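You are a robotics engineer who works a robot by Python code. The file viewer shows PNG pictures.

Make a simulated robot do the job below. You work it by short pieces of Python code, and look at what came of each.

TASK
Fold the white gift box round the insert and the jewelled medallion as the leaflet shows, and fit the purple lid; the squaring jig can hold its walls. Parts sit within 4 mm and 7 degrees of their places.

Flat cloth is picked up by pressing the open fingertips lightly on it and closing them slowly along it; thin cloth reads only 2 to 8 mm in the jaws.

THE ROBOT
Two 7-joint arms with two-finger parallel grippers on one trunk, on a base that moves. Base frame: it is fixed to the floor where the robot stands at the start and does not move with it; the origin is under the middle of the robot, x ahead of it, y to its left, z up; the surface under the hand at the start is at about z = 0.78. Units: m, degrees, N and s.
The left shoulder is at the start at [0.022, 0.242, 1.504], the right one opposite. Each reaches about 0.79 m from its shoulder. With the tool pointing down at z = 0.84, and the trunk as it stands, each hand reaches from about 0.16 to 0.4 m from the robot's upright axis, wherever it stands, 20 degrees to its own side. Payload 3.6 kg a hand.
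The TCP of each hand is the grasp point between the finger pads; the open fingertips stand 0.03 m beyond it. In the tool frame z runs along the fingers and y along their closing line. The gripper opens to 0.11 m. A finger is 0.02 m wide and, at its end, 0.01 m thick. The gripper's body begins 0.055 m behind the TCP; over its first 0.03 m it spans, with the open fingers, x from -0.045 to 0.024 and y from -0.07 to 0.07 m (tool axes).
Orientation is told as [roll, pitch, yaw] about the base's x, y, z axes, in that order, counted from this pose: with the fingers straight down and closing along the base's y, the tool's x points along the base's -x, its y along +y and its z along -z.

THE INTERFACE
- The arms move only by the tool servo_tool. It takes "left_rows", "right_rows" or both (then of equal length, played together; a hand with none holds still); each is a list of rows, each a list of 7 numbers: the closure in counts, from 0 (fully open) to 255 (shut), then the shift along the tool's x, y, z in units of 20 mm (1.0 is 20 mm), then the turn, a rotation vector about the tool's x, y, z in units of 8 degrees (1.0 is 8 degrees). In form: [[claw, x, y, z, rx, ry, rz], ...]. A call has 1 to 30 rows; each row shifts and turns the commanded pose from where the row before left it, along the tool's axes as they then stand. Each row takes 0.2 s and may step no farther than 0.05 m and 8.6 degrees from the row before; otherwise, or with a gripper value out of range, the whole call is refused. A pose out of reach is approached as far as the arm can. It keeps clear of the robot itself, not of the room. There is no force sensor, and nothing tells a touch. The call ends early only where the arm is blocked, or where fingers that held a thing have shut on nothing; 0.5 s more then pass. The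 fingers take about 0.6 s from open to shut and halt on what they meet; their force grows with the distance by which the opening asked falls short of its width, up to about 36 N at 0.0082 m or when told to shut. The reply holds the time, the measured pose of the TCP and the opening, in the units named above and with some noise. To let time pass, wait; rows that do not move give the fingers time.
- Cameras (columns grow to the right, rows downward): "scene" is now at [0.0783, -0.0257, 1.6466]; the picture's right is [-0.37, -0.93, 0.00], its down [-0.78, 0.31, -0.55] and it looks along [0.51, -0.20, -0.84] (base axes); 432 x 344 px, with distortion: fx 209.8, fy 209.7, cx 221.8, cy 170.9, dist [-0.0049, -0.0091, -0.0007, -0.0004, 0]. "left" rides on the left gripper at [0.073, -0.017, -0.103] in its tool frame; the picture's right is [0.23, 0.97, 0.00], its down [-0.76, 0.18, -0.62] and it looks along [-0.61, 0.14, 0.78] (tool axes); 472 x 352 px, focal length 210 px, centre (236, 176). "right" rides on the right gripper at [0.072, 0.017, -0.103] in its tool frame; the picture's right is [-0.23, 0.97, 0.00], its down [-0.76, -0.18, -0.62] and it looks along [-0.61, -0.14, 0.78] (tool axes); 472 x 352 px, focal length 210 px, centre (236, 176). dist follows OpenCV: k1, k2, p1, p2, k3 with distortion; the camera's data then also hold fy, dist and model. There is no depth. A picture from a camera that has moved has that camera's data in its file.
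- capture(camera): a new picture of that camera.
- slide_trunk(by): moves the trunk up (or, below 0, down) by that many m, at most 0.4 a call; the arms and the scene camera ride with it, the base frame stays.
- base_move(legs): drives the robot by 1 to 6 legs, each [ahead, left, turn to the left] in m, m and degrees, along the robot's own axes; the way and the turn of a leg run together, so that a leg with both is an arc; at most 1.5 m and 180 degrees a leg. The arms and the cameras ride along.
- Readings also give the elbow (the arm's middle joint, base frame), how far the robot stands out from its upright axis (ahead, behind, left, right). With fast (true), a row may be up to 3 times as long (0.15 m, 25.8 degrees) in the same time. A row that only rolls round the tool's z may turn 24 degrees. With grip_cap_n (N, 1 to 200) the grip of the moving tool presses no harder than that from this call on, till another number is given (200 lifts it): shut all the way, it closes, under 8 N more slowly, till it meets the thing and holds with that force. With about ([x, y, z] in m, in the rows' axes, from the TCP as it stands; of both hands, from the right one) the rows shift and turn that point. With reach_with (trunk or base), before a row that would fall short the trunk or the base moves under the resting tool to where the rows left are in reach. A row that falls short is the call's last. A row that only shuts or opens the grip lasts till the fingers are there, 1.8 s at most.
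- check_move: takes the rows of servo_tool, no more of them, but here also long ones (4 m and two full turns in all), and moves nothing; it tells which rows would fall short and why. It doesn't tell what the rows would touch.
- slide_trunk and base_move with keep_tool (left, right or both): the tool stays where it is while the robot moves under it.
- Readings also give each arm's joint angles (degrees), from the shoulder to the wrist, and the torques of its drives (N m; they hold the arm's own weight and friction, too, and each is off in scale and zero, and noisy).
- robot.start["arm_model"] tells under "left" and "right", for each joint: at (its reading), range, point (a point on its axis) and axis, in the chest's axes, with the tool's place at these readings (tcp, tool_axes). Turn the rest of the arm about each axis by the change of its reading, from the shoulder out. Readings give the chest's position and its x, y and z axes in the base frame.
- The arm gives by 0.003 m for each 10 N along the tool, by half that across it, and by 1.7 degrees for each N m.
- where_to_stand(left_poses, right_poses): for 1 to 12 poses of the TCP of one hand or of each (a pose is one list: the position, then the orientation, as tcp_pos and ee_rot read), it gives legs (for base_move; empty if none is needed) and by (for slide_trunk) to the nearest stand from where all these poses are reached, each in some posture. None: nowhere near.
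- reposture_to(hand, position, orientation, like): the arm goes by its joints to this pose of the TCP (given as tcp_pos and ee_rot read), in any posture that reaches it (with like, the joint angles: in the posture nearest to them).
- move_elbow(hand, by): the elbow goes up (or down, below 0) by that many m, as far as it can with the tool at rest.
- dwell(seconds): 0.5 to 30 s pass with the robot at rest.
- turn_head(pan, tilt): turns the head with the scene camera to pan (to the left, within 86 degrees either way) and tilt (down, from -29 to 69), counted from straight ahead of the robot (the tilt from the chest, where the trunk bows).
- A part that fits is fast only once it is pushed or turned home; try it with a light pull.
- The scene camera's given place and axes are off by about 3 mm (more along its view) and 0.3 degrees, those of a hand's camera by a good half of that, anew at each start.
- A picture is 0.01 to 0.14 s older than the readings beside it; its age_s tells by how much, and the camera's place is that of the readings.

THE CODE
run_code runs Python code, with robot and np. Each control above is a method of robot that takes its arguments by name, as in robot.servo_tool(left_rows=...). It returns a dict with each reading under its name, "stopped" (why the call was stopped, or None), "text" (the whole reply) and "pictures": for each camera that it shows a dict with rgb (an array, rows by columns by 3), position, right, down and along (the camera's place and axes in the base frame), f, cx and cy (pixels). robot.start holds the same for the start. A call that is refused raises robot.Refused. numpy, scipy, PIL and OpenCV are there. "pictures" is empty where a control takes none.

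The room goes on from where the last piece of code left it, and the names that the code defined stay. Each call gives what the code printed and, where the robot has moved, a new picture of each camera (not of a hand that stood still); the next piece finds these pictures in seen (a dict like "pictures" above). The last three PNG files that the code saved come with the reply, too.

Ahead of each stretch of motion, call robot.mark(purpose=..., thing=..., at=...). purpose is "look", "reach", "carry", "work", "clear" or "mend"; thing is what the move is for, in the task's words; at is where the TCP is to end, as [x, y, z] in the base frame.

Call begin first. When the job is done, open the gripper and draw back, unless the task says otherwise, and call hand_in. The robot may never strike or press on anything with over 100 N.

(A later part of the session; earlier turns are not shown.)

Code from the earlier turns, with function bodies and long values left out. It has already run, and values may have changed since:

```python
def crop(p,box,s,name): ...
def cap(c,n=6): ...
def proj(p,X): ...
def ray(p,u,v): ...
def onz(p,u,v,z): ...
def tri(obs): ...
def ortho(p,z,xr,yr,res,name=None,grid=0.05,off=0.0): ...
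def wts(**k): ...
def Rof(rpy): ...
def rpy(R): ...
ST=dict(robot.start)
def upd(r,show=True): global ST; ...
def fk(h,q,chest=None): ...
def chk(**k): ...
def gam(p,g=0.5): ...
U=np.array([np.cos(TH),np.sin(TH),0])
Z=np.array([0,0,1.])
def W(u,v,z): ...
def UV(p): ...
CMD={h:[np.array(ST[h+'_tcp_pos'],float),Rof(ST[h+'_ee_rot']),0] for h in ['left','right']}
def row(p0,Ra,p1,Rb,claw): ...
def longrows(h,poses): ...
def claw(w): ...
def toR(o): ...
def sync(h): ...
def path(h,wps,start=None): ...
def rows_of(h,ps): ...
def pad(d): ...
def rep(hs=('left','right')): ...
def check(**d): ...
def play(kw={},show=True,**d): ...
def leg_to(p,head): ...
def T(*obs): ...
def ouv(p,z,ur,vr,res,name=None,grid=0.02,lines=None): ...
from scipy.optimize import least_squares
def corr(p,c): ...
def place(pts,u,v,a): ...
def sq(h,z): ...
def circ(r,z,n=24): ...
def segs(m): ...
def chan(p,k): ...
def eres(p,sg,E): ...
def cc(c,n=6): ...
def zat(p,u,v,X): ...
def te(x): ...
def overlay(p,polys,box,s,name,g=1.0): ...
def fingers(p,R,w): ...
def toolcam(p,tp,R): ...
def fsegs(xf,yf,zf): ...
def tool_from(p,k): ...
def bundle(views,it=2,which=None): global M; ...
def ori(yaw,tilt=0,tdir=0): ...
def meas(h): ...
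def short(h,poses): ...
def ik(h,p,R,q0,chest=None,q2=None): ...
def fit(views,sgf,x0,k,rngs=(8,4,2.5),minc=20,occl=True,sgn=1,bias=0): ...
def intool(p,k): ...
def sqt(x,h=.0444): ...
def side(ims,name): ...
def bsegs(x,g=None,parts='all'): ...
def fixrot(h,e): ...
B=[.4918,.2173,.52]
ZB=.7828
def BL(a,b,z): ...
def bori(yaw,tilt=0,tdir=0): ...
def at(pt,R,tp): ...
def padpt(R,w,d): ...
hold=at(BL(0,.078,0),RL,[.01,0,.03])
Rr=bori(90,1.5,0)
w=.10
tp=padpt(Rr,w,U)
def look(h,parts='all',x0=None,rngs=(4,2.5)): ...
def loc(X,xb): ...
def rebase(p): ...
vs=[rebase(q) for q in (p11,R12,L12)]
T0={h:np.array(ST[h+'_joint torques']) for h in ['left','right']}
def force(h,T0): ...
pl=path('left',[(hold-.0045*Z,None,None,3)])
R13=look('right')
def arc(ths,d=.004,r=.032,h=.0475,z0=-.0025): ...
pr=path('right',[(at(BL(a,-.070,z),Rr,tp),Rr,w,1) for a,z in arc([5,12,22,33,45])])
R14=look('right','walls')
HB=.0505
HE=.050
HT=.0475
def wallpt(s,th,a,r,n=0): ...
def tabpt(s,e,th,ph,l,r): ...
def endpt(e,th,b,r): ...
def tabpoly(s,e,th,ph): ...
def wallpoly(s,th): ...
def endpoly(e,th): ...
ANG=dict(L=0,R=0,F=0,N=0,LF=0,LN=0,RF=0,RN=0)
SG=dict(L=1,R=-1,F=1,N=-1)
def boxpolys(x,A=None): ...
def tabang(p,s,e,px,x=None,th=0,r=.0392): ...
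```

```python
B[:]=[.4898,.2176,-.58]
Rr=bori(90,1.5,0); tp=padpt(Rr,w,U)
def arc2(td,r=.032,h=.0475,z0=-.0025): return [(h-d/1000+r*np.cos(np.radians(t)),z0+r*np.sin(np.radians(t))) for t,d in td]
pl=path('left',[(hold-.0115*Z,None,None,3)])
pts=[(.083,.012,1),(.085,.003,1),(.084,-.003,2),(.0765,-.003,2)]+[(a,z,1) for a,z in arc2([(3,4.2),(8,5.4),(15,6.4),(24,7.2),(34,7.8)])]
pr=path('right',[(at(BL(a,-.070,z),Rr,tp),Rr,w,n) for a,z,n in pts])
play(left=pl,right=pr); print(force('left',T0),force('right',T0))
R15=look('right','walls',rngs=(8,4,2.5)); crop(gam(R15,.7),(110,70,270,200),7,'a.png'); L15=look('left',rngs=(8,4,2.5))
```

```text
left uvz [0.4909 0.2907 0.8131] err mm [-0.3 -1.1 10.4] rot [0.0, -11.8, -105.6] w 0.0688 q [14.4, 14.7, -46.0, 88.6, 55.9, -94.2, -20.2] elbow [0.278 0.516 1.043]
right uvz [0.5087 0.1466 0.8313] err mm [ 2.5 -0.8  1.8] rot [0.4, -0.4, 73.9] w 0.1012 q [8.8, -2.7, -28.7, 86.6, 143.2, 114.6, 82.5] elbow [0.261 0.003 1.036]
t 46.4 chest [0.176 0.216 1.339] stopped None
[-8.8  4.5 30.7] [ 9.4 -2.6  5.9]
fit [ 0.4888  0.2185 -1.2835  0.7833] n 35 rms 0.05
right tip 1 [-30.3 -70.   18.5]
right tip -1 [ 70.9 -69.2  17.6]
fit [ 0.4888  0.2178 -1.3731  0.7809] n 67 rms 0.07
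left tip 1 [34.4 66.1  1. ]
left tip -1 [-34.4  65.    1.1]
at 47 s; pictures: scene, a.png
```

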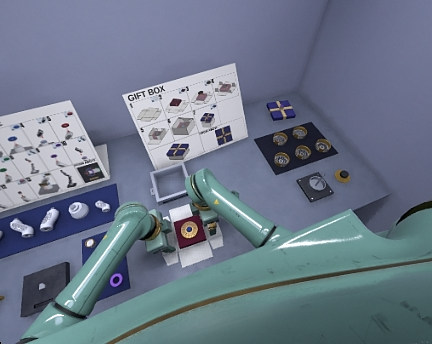

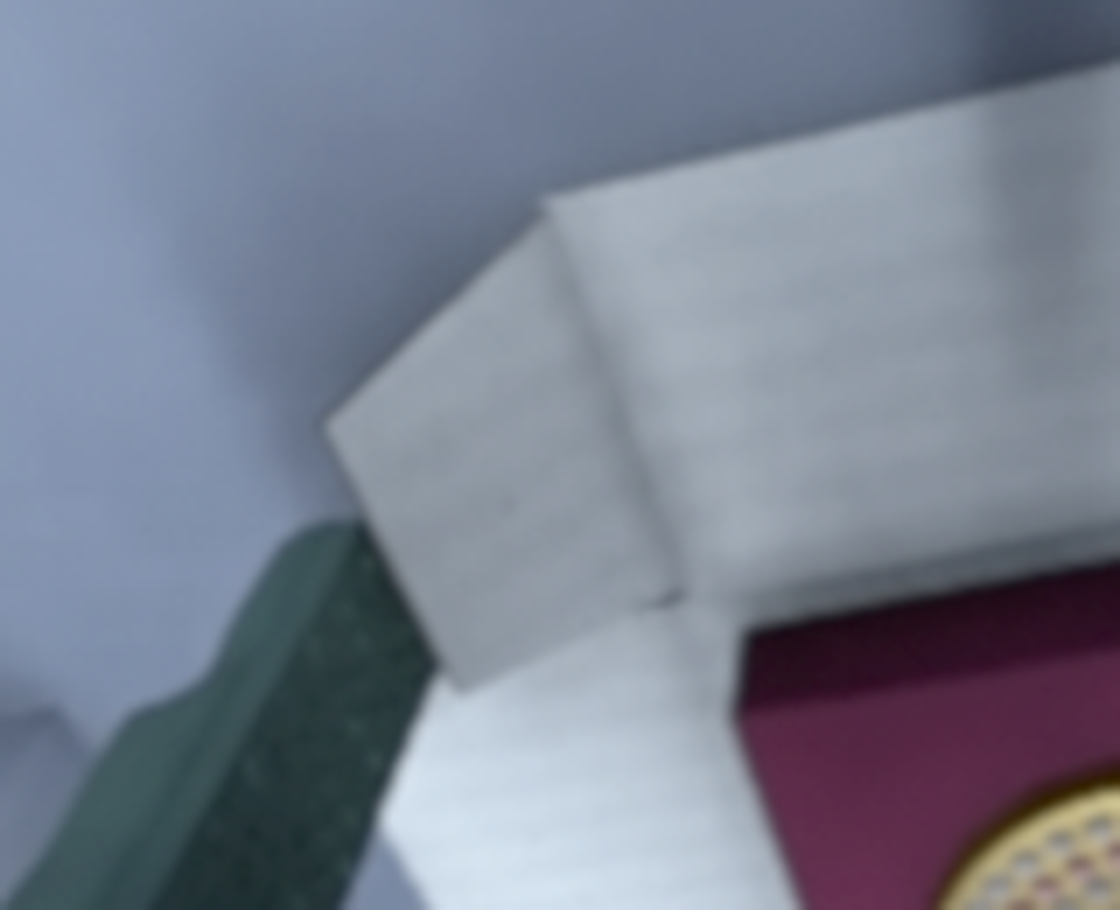

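```python
print(tabang(R15,-1,1,np.array([110+327/7,70+427/7]),r=.040))
pts=[(a,z,1) for a,z in arc2([(47,7),(60,5.5)])]+[(.048,.025,1),(.037,.022,2)]
pr=path('right',[(at(BL(a,-.070,z),Rr,tp),Rr,w,n) for a,z,n in pts])
play(right=pr); print(force('left',T0),force('right',T0))
R16=look('right','walls',rngs=(8,4,2.5)); crop(gam(R16,.7),(110,70,270,200),7,'a.png')
```

```text
(np.float64(47.0), np.float64(1.02))
right uvz [0.4774 0.1473 0.8359] err mm [ 0.5 -0.4 -0.2] rot [1.4, -0.5, 74.1] w 0.1006 q [4.5, -1.3, -30.4, 92.6, 141.2, 118.1, 81.9] elbow [ 0.236 -0.003  1.03 ]
t 48.6 chest [0.176 0.216 1.339] stopped None
[-8.2  3.9 28.9] [ 1.  -0.1  3. ]
fit [ 0.4295  0.225  -8.6898  0.7771] n 5 rms 0.71
right tip 1 [  9.4 -75.6  30. ]
right tip -1 [109.  -61.5  27.5]
at 49 s; pictures: scene, right, a.png
```

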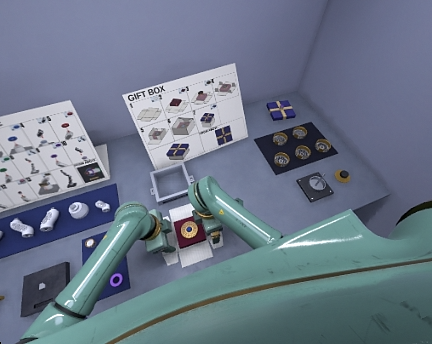

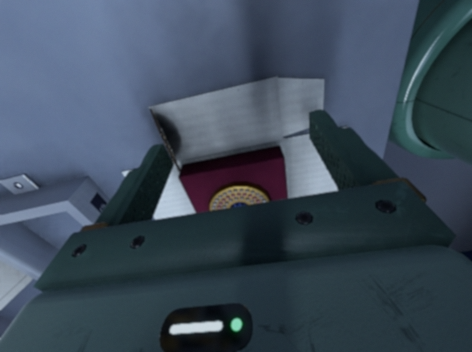

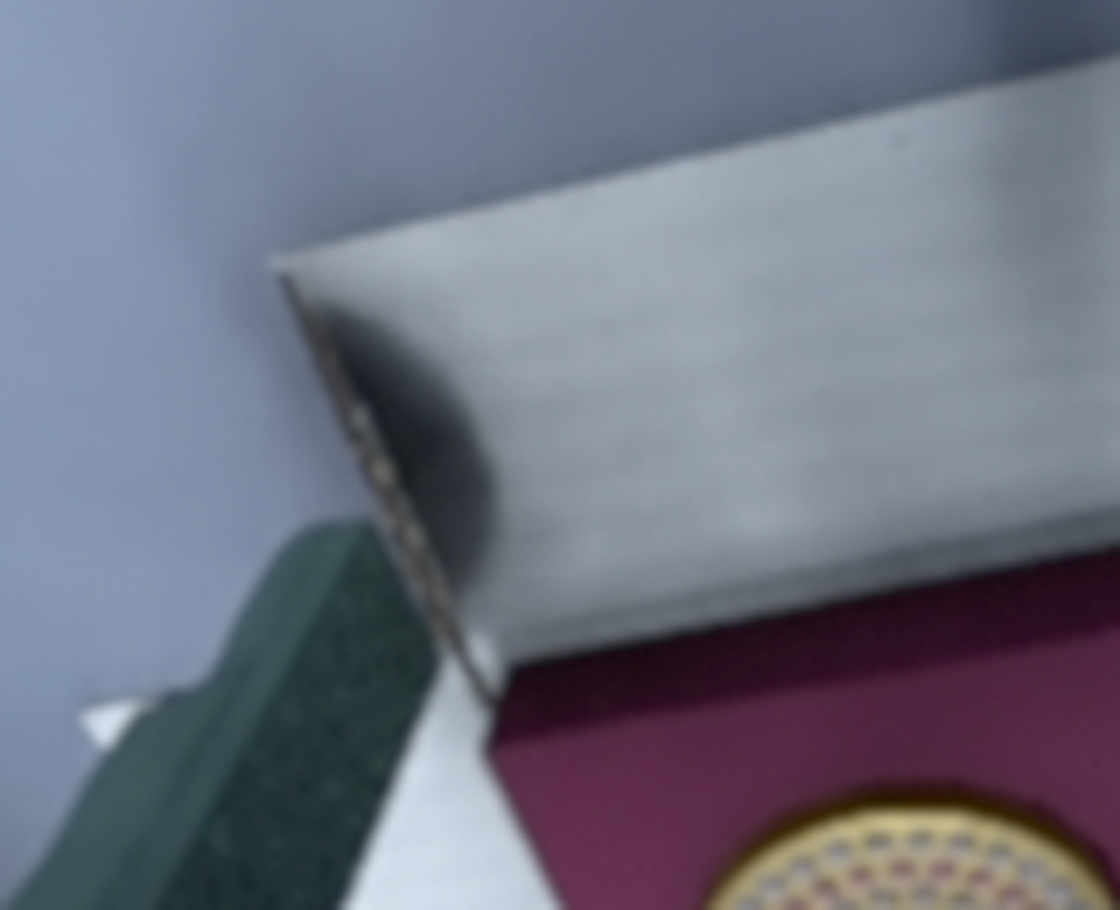

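```python
L16=look('left',rngs=(8,4,2.5))
def xbR(xl): return np.array(xl)+[.0003,0,.09,.0022]
print(tabang(R16,-1,1,np.array([110+497/7,70+708/7]),x=xbR(L16['xb']),r=.0052))
play(right=path('right',[(at(BL(.035,-.070,.038),Rr,tp),Rr,w,2)]))
R17=cc('right'); L17=look('left',rngs=(8,4,2.5))
overlay(R17,boxpolys(xbR(L17['xb']),dict(RF=90)),(110,70,270,200),7,'a.png',.7)
```

```text
fit [ 0.4889  0.2178 -1.352   0.7809] n 67 rms 0.09
left tip 1 [34.4 66.1  1.1]
left tip -1 [-34.4  65.    1.1]
(np.float64(113.5), np.float64(1.89))
right uvz [0.4733 0.1475 0.8506] err mm [-1.6 -0.3 -1.5] rot [1.4, -0.5, 74.1] w 0.1004 q [5.2, 0.7, -32.6, 96.3, 140.6, 122.9, 81.7] elbow [ 0.239 -0.014  1.027]
t 49.4 chest [0.176 0.216 1.339] stopped None
fit [ 0.4889  0.2177 -1.3298  0.7808] n 67 rms 0.09
left tip 1 [34.4 66.2  1.1]
left tip -1 [-34.4  65.    1.1]
at 49 s; pictures: scene, right, a.png
```

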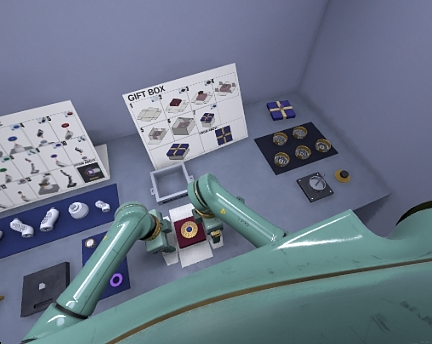

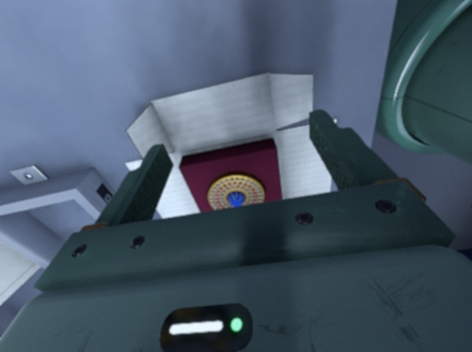

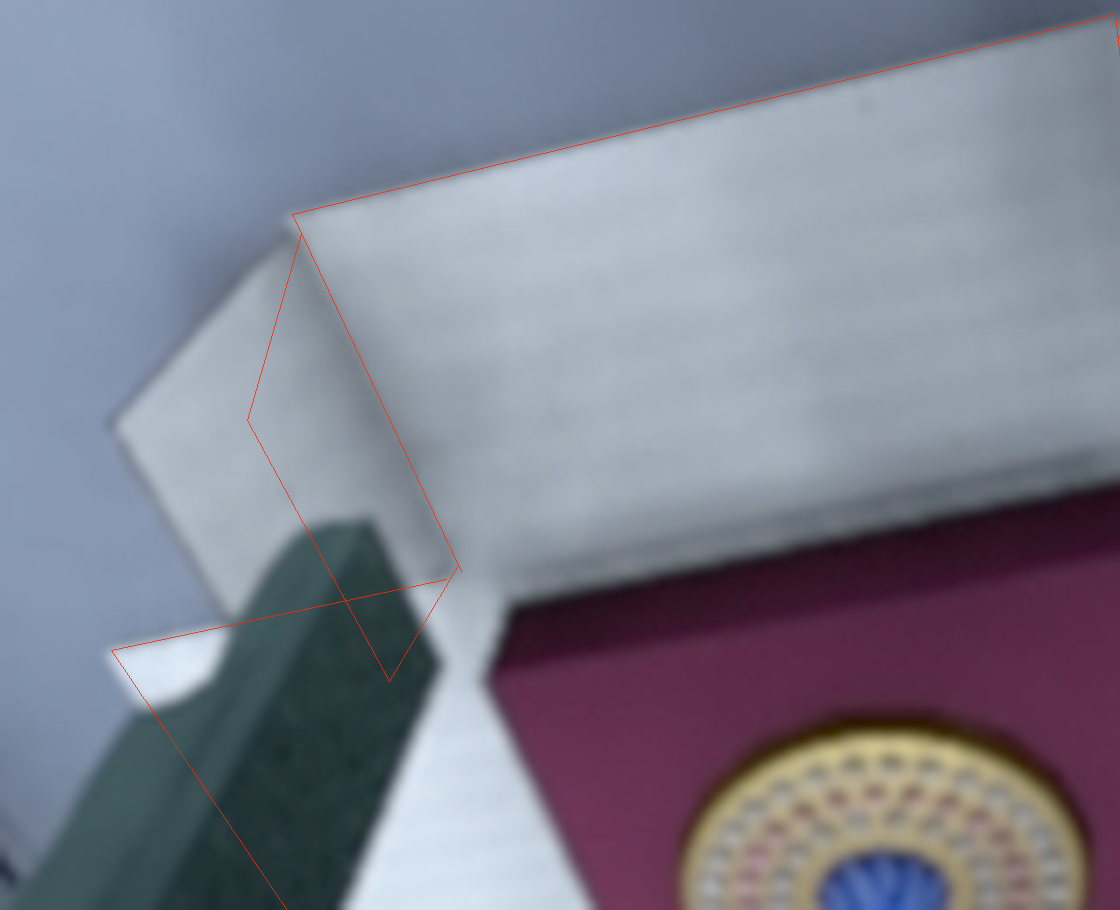

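```python
print(tabang(R17,-1,1,np.array([110+112/7,70+425/7]),x=xbR(L17['xb']),r=.040))
S17=cc('scene'); overlay(S17,boxpolys([.4888,.2173,-1.3,ZB],dict(RF=55)),(150,190,235,270),12,'a.png',1)
```

```text
(np.float64(58.75), np.float64(0.21))
at 49 s; pictures: a.png
```

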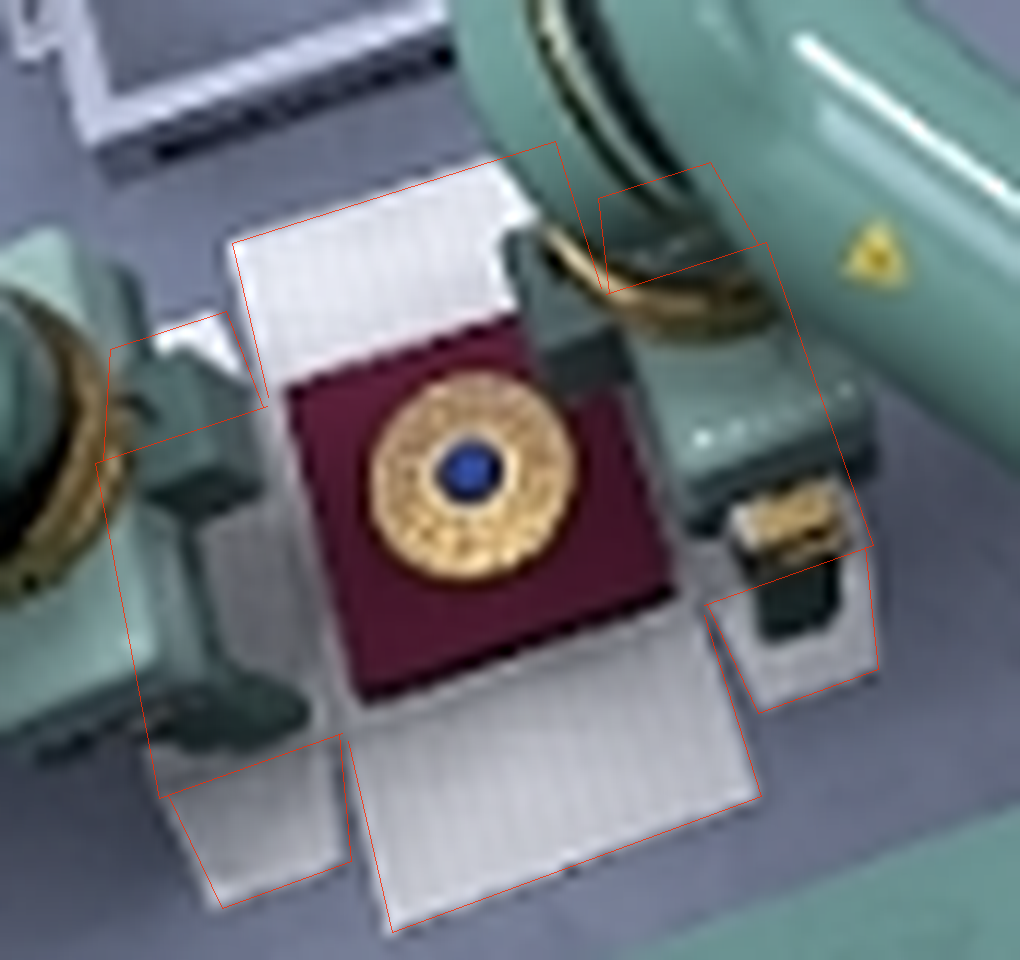

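```python
B[:]=[.4888,.2173,-1.3]
Rr=bori(90,1.5,0); tp=padpt(Rr,w,U)
def over(ph,r=.024,t=.002): 
    a=np.radians(ph); return (HT+r*np.cos(a)+t*np.sin(a), r*np.sin(a)-t*np.cos(a))
pts=[(.062,.036,1),(.071,.030,1),(.069,.020,1)]+[(*over(ph),1) for ph in (70,95,118,135,145)]
pr=path('right',[(at(BL(a,-.070,z),Rr,tp),Rr,w,n) for a,z,n in pts])
play(right=pr); print(force('left',T0),force('right',T0))
R18=cc('right'); L18=look('left')
overlay(R18,boxpolys(xbR(L18['xb']),dict(RF=145)),(110,70,270,200),7,'a.png',.7)
```

```text
right uvz [0.4674 0.1465 0.8281] err mm [ 0.4 -1.3 -1.4] rot [1.3, -0.4, 73.6] w 0.1004 q [2.6, -1.3, -30.4, 93.1, 141.1, 116.3, 83.4] elbow [ 0.228 -0.003  1.026]
t 51.4 chest [0.176 0.216 1.339] stopped None
[-7.4  4.4 29.8] [ 1.1 -0.   4.3]
fit [ 0.4905  0.2189 -1.261   0.7817] n 67 rms 0.07
left tip 1 [34.4 66.2  1.2]
left tip -1 [-34.4  65.    1.1]
at 51 s; pictures: scene, right, a.png
```

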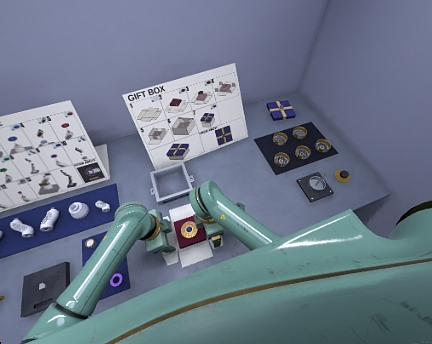

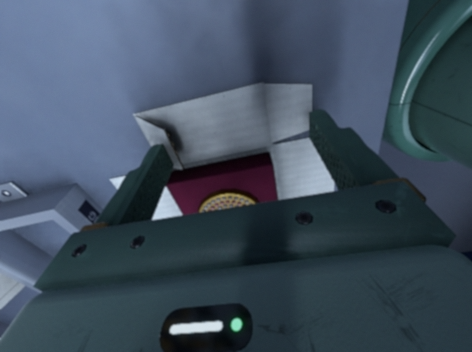

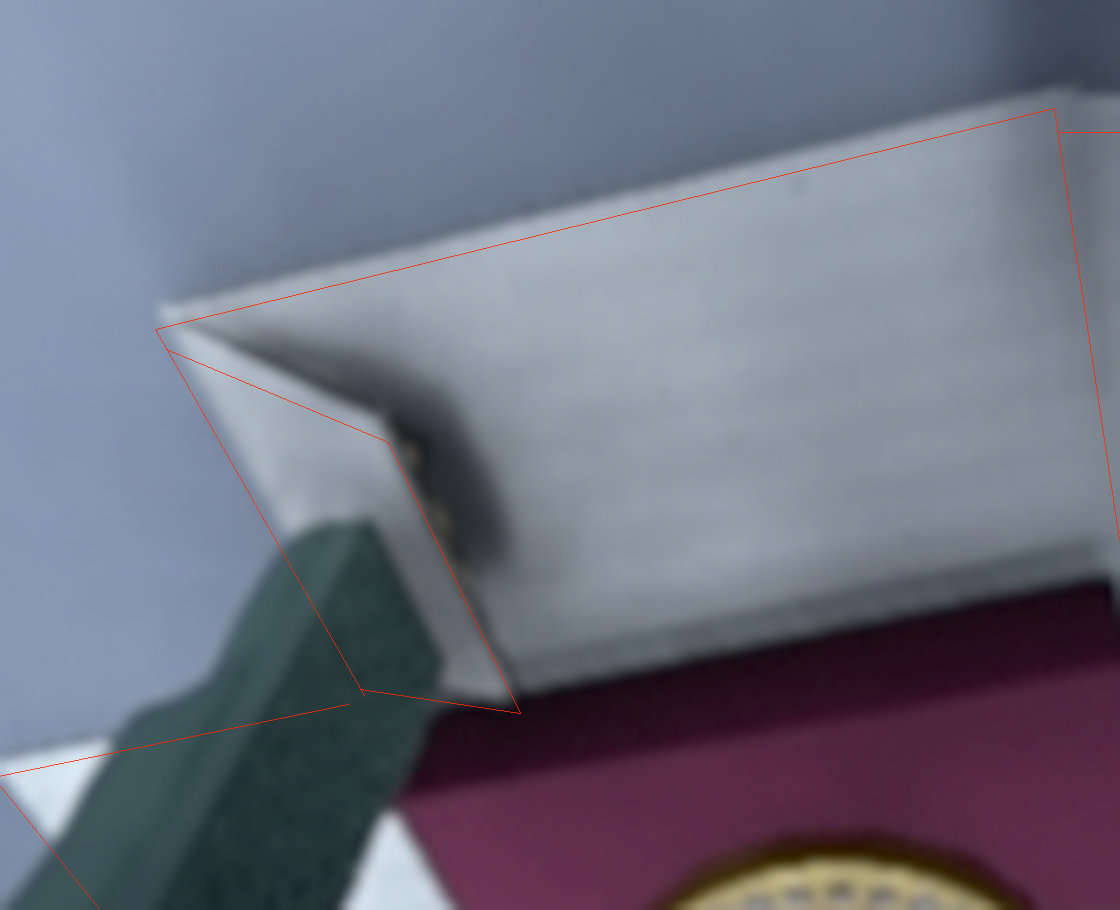

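```python
Rn=bori(90,1.5,180); tn=padpt(Rn,w,-U)
robot.mark(purpose='work',thing='white gift box: near right tab',at=list(at(BL(-.029,-.07,.015),Rn,tn)))
play(right=path('right',[(at(BL(.026,-.070,.029),Rr,tp),Rr,w,2),(at(BL(-.086,-.070,.016),Rn,tn),Rn,w,2)]))
R19=cc('right'); L19=look('left')
def pnp(p,pts,x0=None):
    "box pose from (local point, pixel) pairs"
    s=least_squares(lambda x:np.concatenate([proj(p,place(np.array(a)+[0,0,x[3]],*x[:3]))-px for a,px in pts]),x0 or [*B,ZB]); print('pnp',s.x,np.abs(s.fun).max().round(2)); return s.x
overlay(R19,boxpolys([*B,ZB],dict(RF=85)),(90,60,330,200),5.5,'a.png',.7)
```

```text
right uvz [0.4492 0.1476 0.829 ] err mm [-1.2 -0.5 -1.1] rot [-1.5, -0.4, 73.5] w 0.1004 q [-1.6, -0.3, -31.8, 97.9, 139.5, 114.0, 85.8] elbow [ 0.2   -0.005  1.025]
t 52.8 chest [0.177 0.217 1.339] stopped None
fit [ 0.4905  0.2189 -1.2283  0.7817] n 67 rms 0.07
left tip 1 [34.4 66.2  1.1]
left tip -1 [-34.4  65.    1.1]
at 53 s; pictures: scene, right, a.png
```

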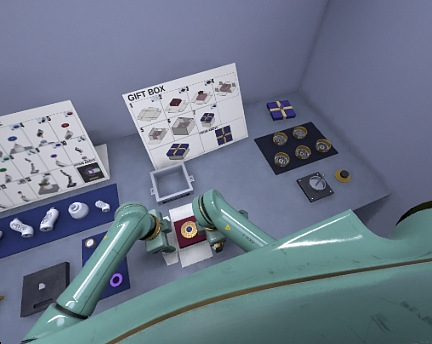

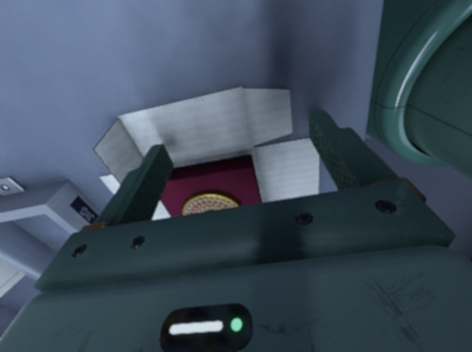

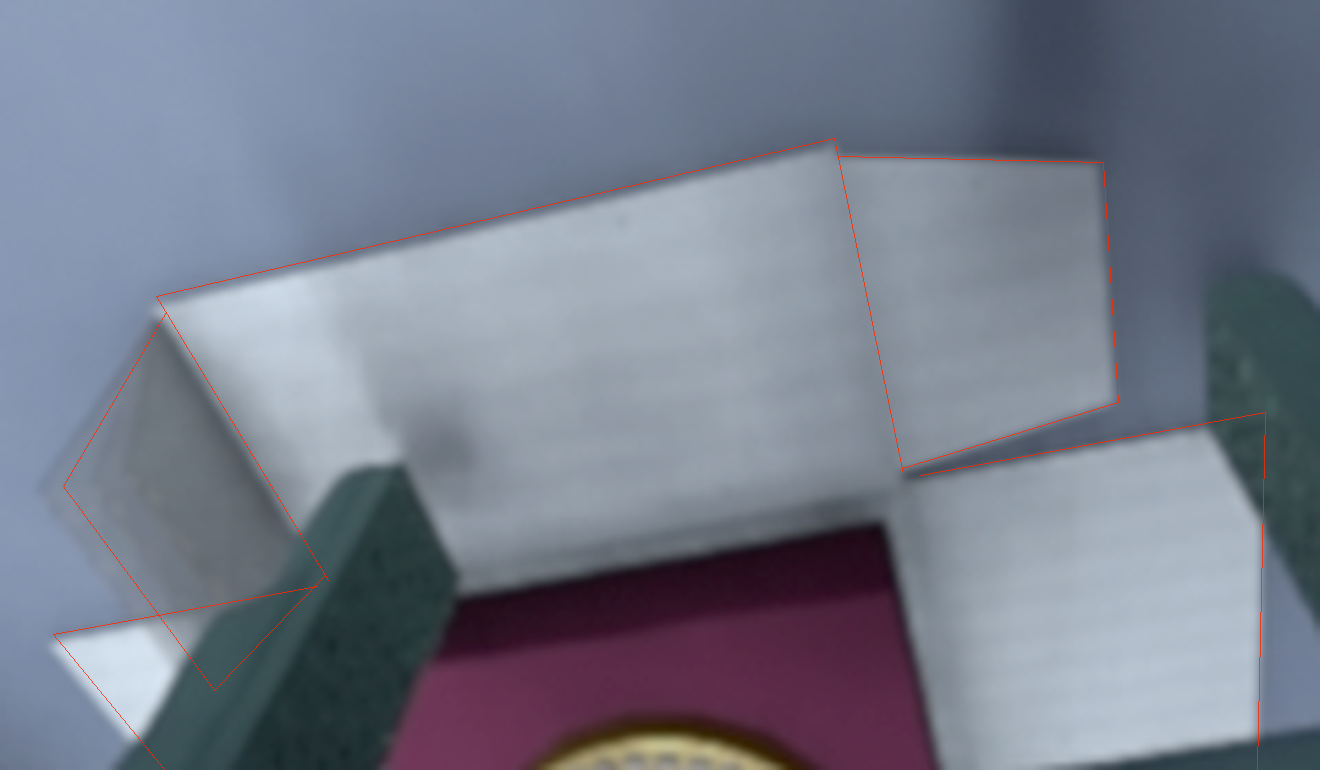

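```python
R19=cc('right')
def px(o,s,u,v): return np.array([o[0]+u/s,o[1]+v/s])
overlay(R19,boxpolys([*B,ZB],dict(RF=75)),(70,60,330,200),5.5,'a.png',.7)
```

```text
at 53 s; pictures: a.png
```

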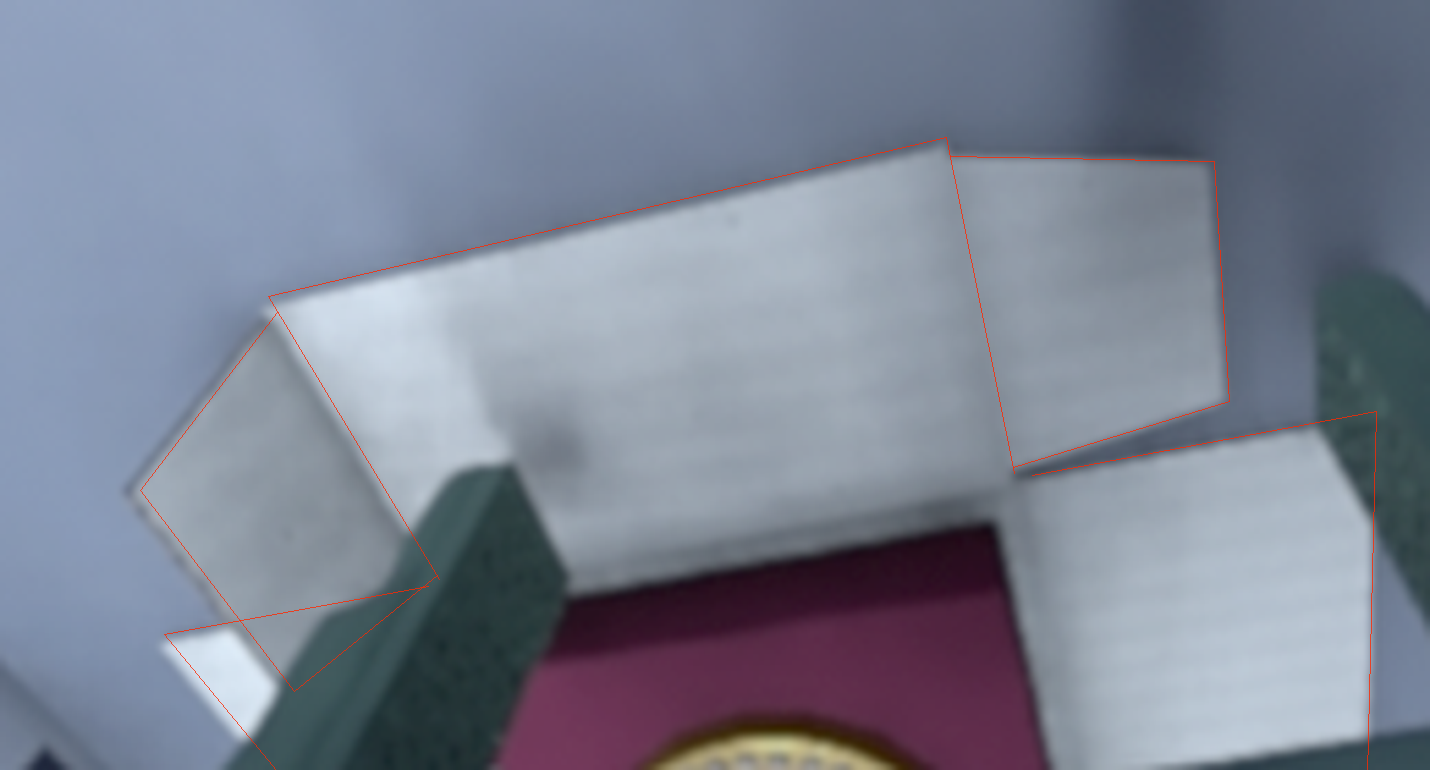

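```python
def tabpath(h,s,e,first=[],start=None,top=150):
    R=bori(-90*s,1.5,0 if e>0 else 180); t=padpt(R,w,e*U)
    pts=first+[(.085,.003,1),(.084,-.003,2),(.0765,-.003,2)]+[(a,z,1) for a,z in arc2([(3,4.2),(8,5.4),(15,6.4),(24,7.0),(34,7.3),(47,6.5),(60,5.5)])]+[(*over(ph),1) for ph in (92,115,133,144,top)]
    return path(h,[(at(BL(e*a,s*.070,z),R,t),R,w,n) for a,z,n in pts],start=start)
pr=tabpath('right',-1,-1)
assert check(right=pr)
play(right=pr); print(force('left',T0),force('right',T0))
R20=cc('right'); L20=look('left',rngs=(8,4,2.5))
overlay(R20,boxpolys(xbR(L20['xb']),dict(RF=75,RN=150)),(110,50,400,200),4.5,'a.png',.7)
```

```text
right uvz [0.5082 0.1463 0.8275] err mm [-0.5 -0.6 -0.3] rot [-1.5, -0.5, 73.4] w 0.1004 q [7.1, -3.4, -27.6, 87.4, 142.3, 111.7, 83.3] elbow [0.248 0.007 1.03 ]
t 57.1 chest [0.178 0.217 1.339] stopped None
[-4.6  2.6 27.7] [1.3 0.  1.2]
fit [ 0.4917  0.2172 -0.3709  0.7814] n 66 rms 0.07
left tip 1 [34.4 66.2  1.1]
left tip -1 [-34.4  65.    1.1]
at 57 s; pictures: scene, right, a.png
```

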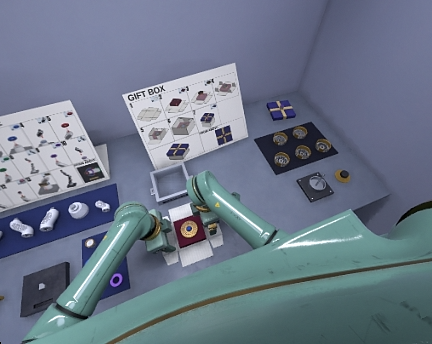

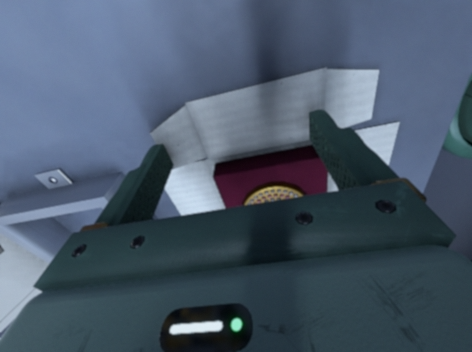

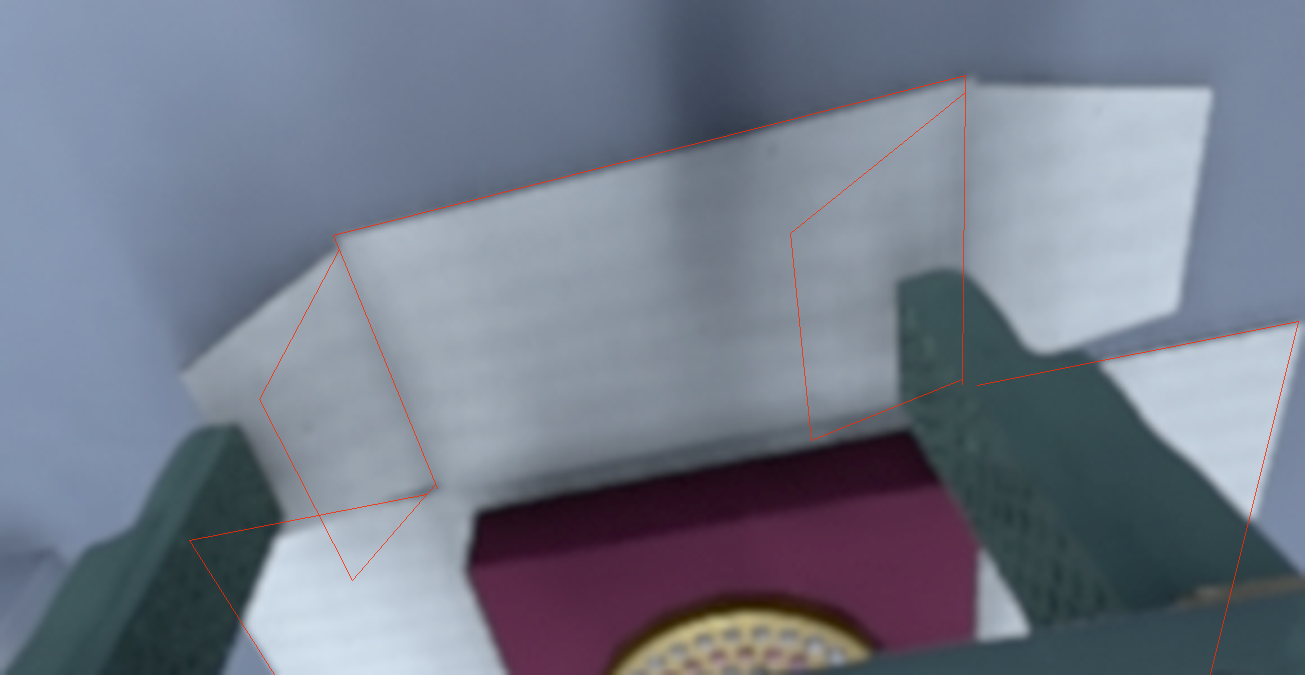

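```python
B[:]=[.4908,.2172,-.35]
robot.mark(purpose='mend',thing='white gift box: near right tab',at=list(at(BL(-.074,-.07,0),Rn,tn)))
def tp_(h,s,e,pts,start=None,tilt=2.0):
    R=bori(-90*s,tilt,0 if e>0 else 180); out=[]
    for q in pts:
        ww=q[3] if len(q)>3 else .10
        out.append((at(BL(e*q[0],s*.070,q[1]),R,padpt(R,ww,e*U)),R,ww,q[2]))
    return path(h,out,start=start)
play(right=tp_('right',-1,-1,[(.055,.020,1),(.084,.010,2),(.085,.002,1),(.084,-.003,1),(.074,-.003,3)])); print(force('left',T0),force('right',T0),ST['left_ee_rot'])
R21=cc('right'); L21=look('left',rngs=(8,4,2.5))
overlay(R21,boxpolys(xbR(L21['xb']),dict(RF=75,RN=0)),(80,50,370,200),4.5,'a.png',.7)
```

```text
right uvz [0.4617 0.1471 0.8107] err mm [-3.6 -0.3 -0.8] rot [-1.0, -0.1, 74.5] w 0.1013 q [0.2, -2.3, -29.5, 91.6, 141.4, 109.1, 85.2] elbow [0.213 0.001 1.029]
t 58.9 chest [0.175 0.216 1.34 ] stopped None
[-1.9  2.1 24.9] [-9.3 -2.9  9.7] [0.0, -12.0, -104.5]
fit [ 0.4918  0.2172 -0.3206  0.7813] n 67 rms 0.05
left tip 1 [34.4 66.2  1.2]
left tip -1 [-34.4  65.    1.1]
at 59 s; pictures: scene, right, a.png
```

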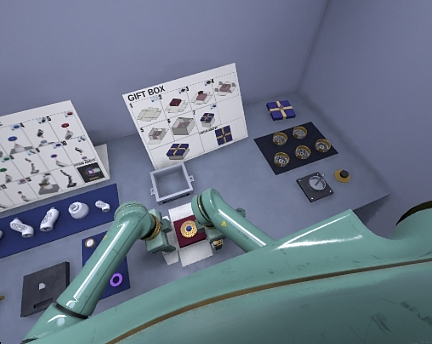

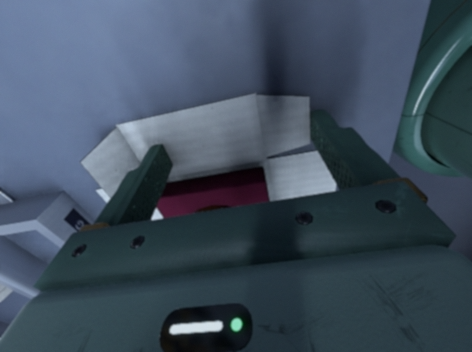

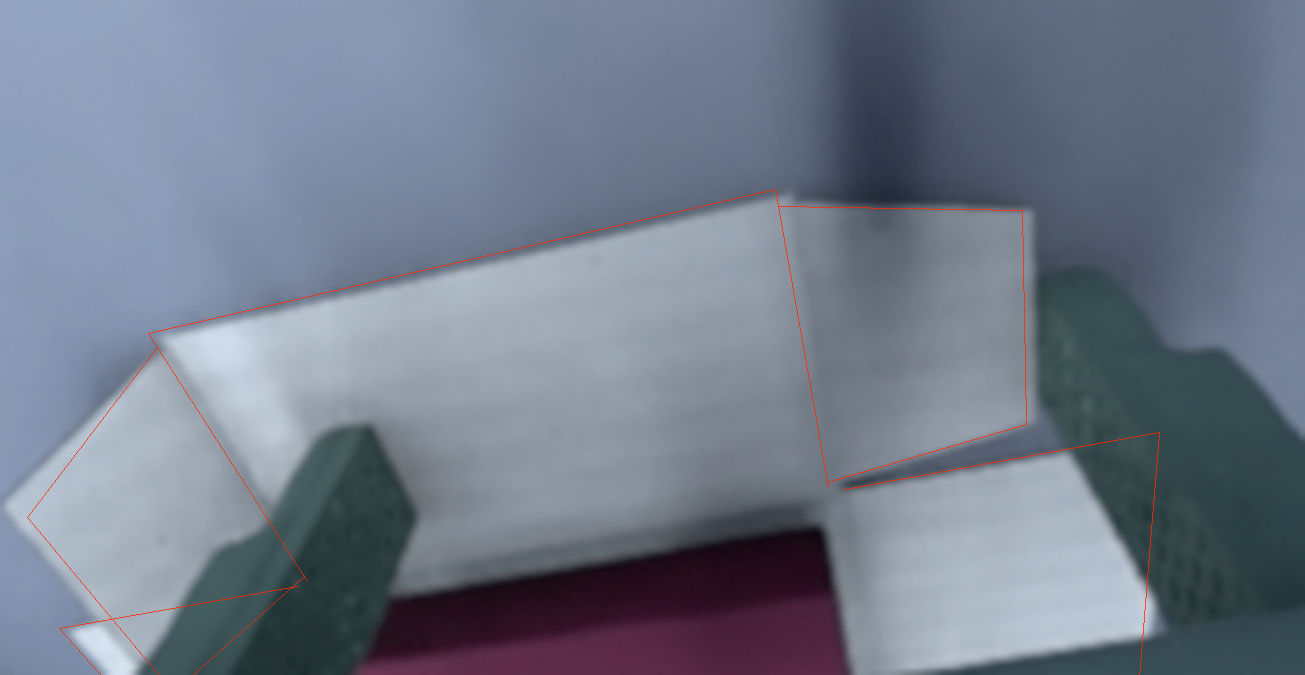

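```python
play(right=tp_('right',-1,-1,[(a,z,1) for a,z in arc2([(2,6.6),(6,7.6),(12,8.4),(20,8.9),(29,9.0),(38,8.5)])])); print(force('left',T0),force('right',T0),ST['left_ee_rot'])
R22=cc('right'); L22=look('left',rngs=(8,4,2.5))
overlay(R22,boxpolys(xbR(L22['xb']),dict(RF=65,RN=38)),(80,50,370,200),4.5,'a.png',.7)
```

```text
right uvz [0.4726 0.1477 0.8311] err mm [-2.5  0.4 -0.6] rot [-1.1, -0.3, 74.6] w 0.1012 q [2.3, -1.0, -30.9, 94.2, 140.9, 114.3, 83.8] elbow [ 0.224 -0.003  1.027]
t 60.5 chest [0.176 0.217 1.339] stopped None
[-0.1  1.5 25.3] [-6.8 -0.9  5.1] [0.2, -12.0, -103.6]
fit [0.494  0.2177 0.5433 0.7819] n 67 rms 0.06
left tip 1 [34.4 66.2  1.2]
left tip -1 [-34.4  65.    1.1]
at 61 s; pictures: scene, right, a.png
```

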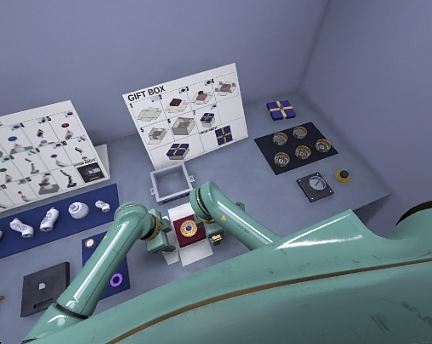

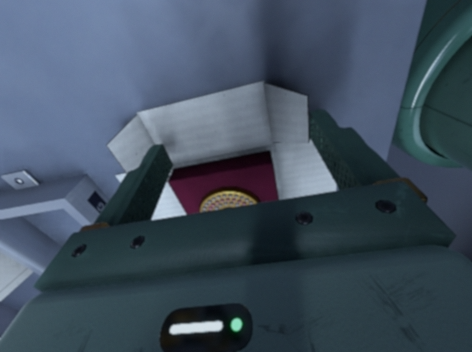

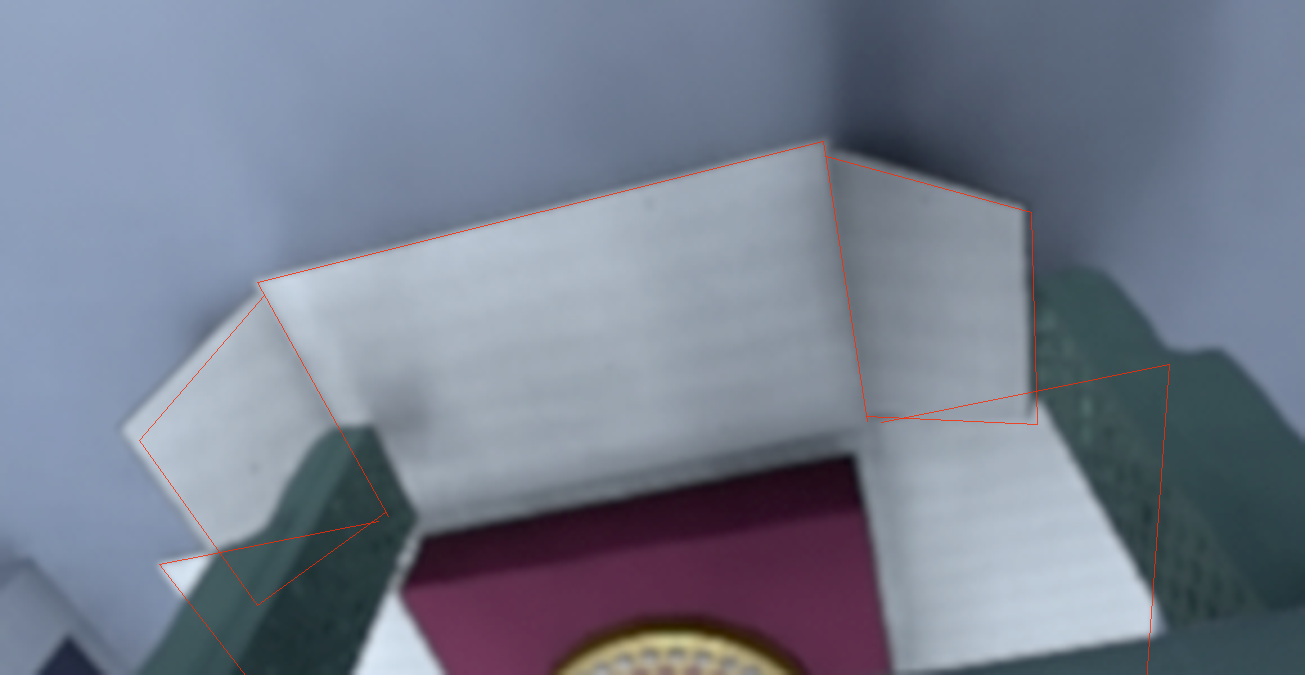

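```python
p1=tp_('right',-1,-1,[(a,z,1) for a,z in arc2([(49,7.5),(61,6.5)])])
B[:]=[.4922,.2173,.45]
def both_tabs(h,s,e,start):
    p2=tp_(h,s,e,[(.049,.025,1,.11),(.038,.024,1,.11)],start=start,tilt=5)
    R=bori(-90*s); c=lambda a,z: at(BL(e*a,s*.070,z),R,[0,0,.03])
    return p2+path(h,[(c(-.016,.019),R,.11,2),(c(-.004,.017),R,.10,1),(c(0,.017),R,.09,1),(c(0,.017),R,.07,2)],start=p2[-1])
play(right=p1+both_tabs('right',-1,-1,p1[-1])); print(force('left',T0),force('right',T0),ST['left_ee_rot'])
R23=cc('right'); L23=look('left',rngs=(8,4,2.5))
overlay(R23,boxpolys([*B,ZB+.0007],dict(RF=130,RN=130)),(80,50,370,200),4.5,'a.png',.7)
```

```text
right uvz [0.4924 0.1472 0.8287] err mm [-0.3 -0.1 -1.1] rot [0.1, -0.6, 75.1] w 0.0682 q [6.0, -2.0, -29.5, 89.5, 142.9, 114.1, 82.2] elbow [ 0.244 -0.001  1.03 ]
t 63.7 chest [0.176 0.217 1.34 ] stopped None
[-0.9  1.6 25.1] [ 0.2 -0.6  1.7] [0.1, -11.9, -103.8]
fit [0.4933 0.2184 0.5595 0.7825] n 67 rms 0.09
left tip 1 [34.5 66.1  1.1]
left tip -1 [-34.3  65.    1.1]
at 64 s; pictures: scene, right, a.png
```

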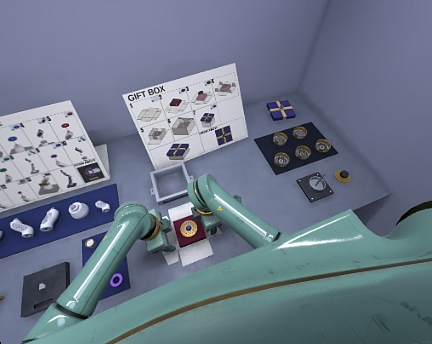

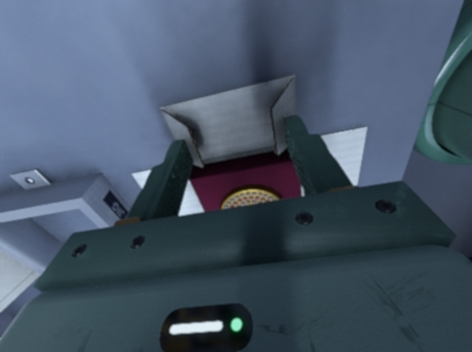

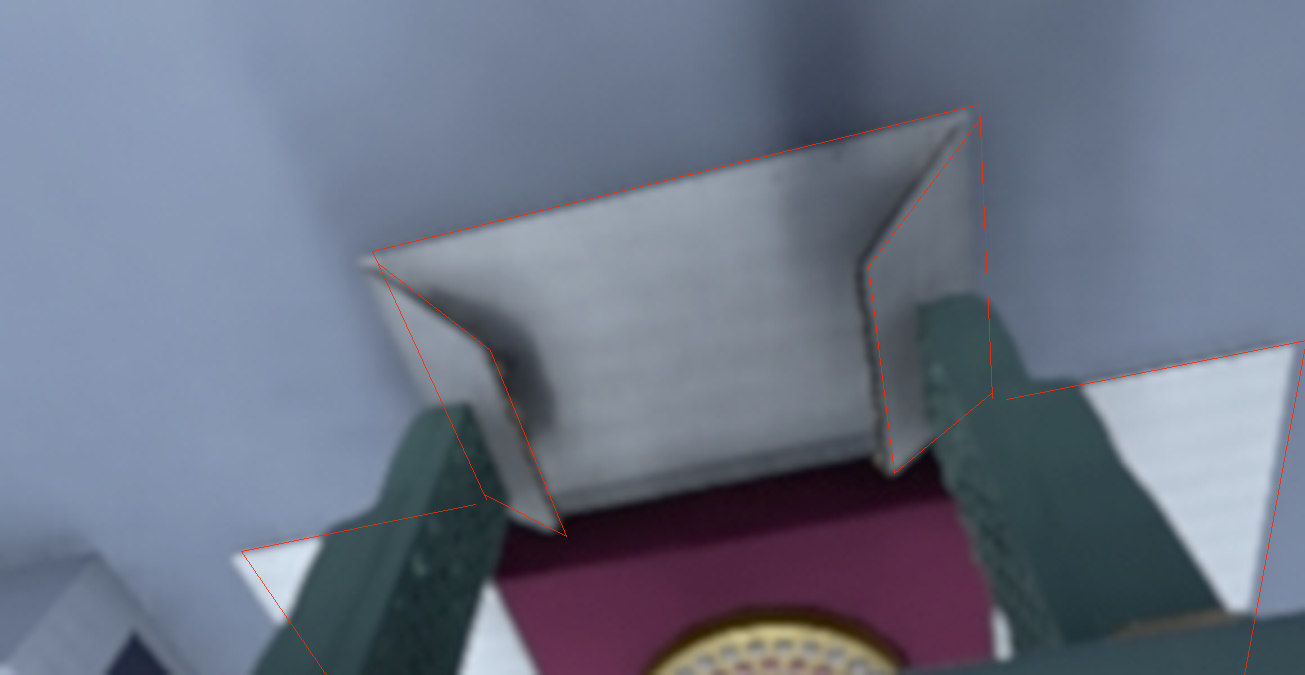

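```python
robot.mark(purpose='work',thing='white gift box: right tabs',at=list(BL(0,-.07,.04)))
Rv=bori(90); c=lambda a,z: at(BL(a,-.070,z),Rv,[0,0,.03])
T1={h:np.array(ST[h+'_joint torques']) for h in ['left','right']}
play(right=path('right',[(c(0.0005,.015),Rv,.058,1),(c(0.0005,.012),Rv,.050,1),(c(0.0005,.0098),Rv,.050,2)])); print(force('right',T1))
R24=cc('right')
overlay(R24,boxpolys([*B,ZB+.0007],dict(RF=158,RN=158)),(130,55,330,190),6.5,'a.png',.7)
```

```text
right uvz [0.4934 0.147  0.8221] err mm [ 0.2 -0.3 -0.5] rot [-0.2, -0.6, 75.1] w 0.0506 q [5.6, -2.5, -28.7, 88.2, 143.3, 111.8, 82.6] elbow [0.242 0.004 1.028]
t 65.1 chest [0.176 0.217 1.34 ] stopped None
[0.4 1.2 0.8]
at 65 s; pictures: scene, right, a.png
```

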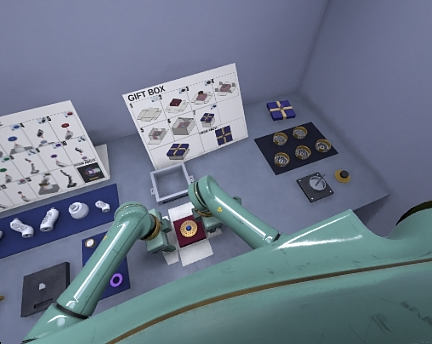

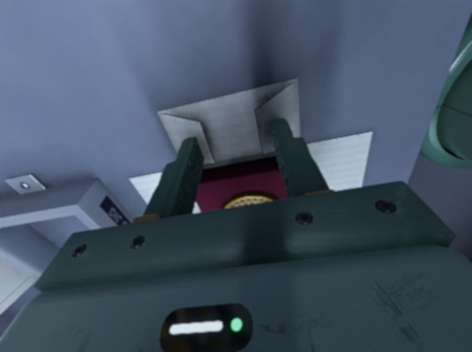

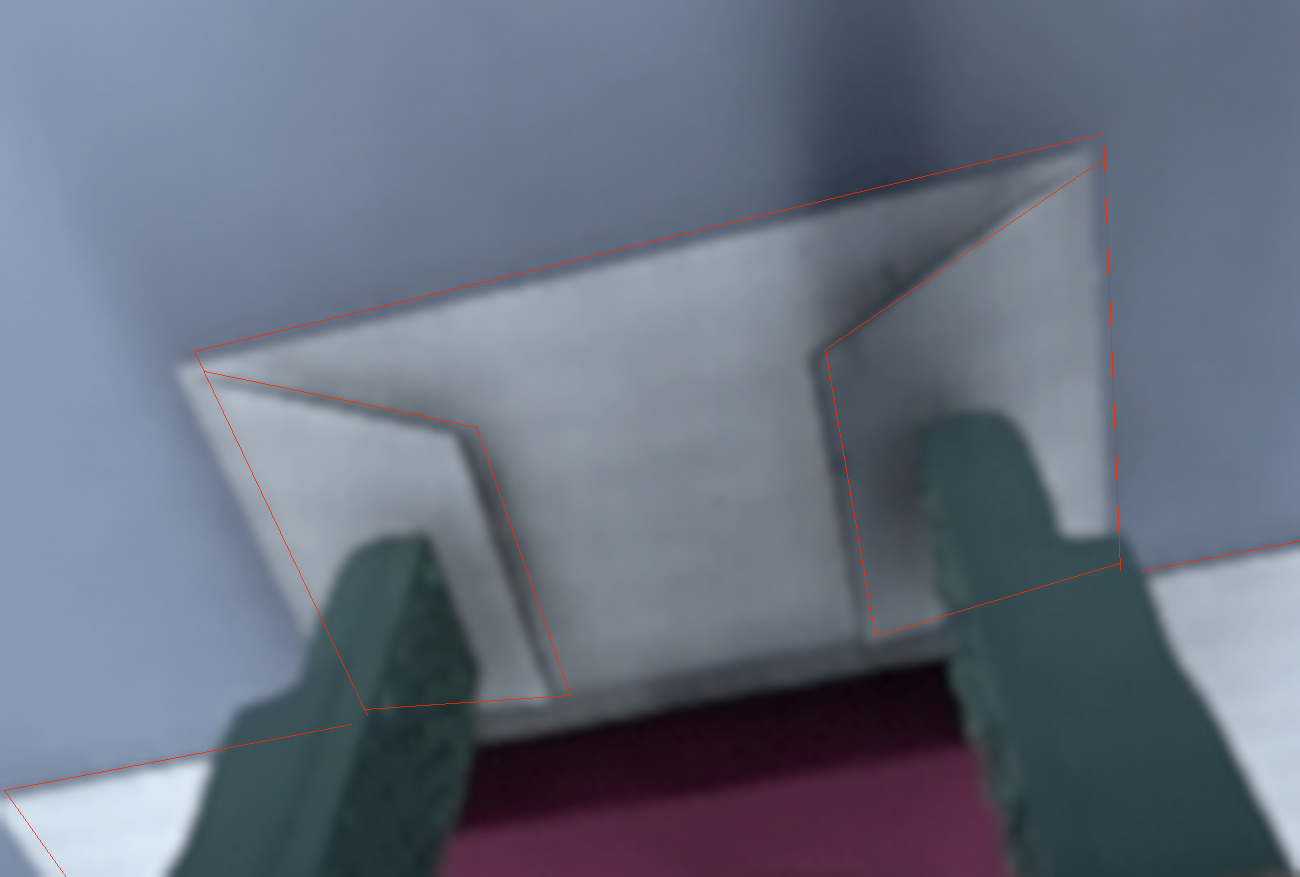

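```python
B[:]=[.4928,.2177,.55]
RH=bori(90,12,-90); holdR=at(BL(0,-.078,0),RH,[.01,0,.03])
pr=path('right',[(c(0.0005,.0075),Rv,.050,1),(c(0.0005,.018),Rv,.04,2),(c(0.0005,.030),Rv,.036,2),(holdR+.022*Z,bori(90,6,-90),.04,2),(holdR+.004*Z,RH,.064,3),(holdR-.010*Z,RH,.064,3)])
Rl=bori(-90,2,0)
pl=[list(CMD['left'])]*3; pl+=path('left',[(hold+.012*Z,None,None,3)]); pl+=tp_('left',1,1,[(.078,.012,4),(.086,.006,3)],start=pl[-1])
assert check(left=pl,right=pr)
robot.mark(purpose='reach',thing='white gift box (right flap and far left tab)',at=list(pl[-1][0]))
play(left=pl,right=pr); print(force('left',T0),force('right',T0))
L25=look('left'); R25=cc('right')
overlay(R25,boxpolys([*B,ZB],dict(RF=85,RN=85)),(90,55,370,200),5,'a.png',.7)
```

```text
left uvz [0.5278 0.289  0.8214] err mm [-1.4  0.9  0.9] rot [-2.0, 0.2, -104.6] w 0.1006 q [22.3, 6.8, -46.9, 78.0, 54.8, -108.1, -12.2] elbow [0.321 0.477 1.053]
right uvz [0.495  0.1441 0.8123] err mm [1.5 0.9 8.1] rot [0.0, -12.1, 75.4] w 0.0635 q [3.0, -2.5, -20.5, 88.5, 156.9, 103.4, 77.8] elbow [ 0.23  -0.001  1.028]
t 68.3 chest [0.176 0.217 1.34 ] stopped None
[-0.3 -0.3 -1.8] [-2.2 -4.4 28.7]
fit [0.4935 0.2185 0.4432 0.7829] n 78 rms 0.09
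left tip 1 [83.9 69.9  7.1]
left tip -1 [-16.7  69.8  10.7]
at 68 s; pictures: scene, right, left, a.png
```

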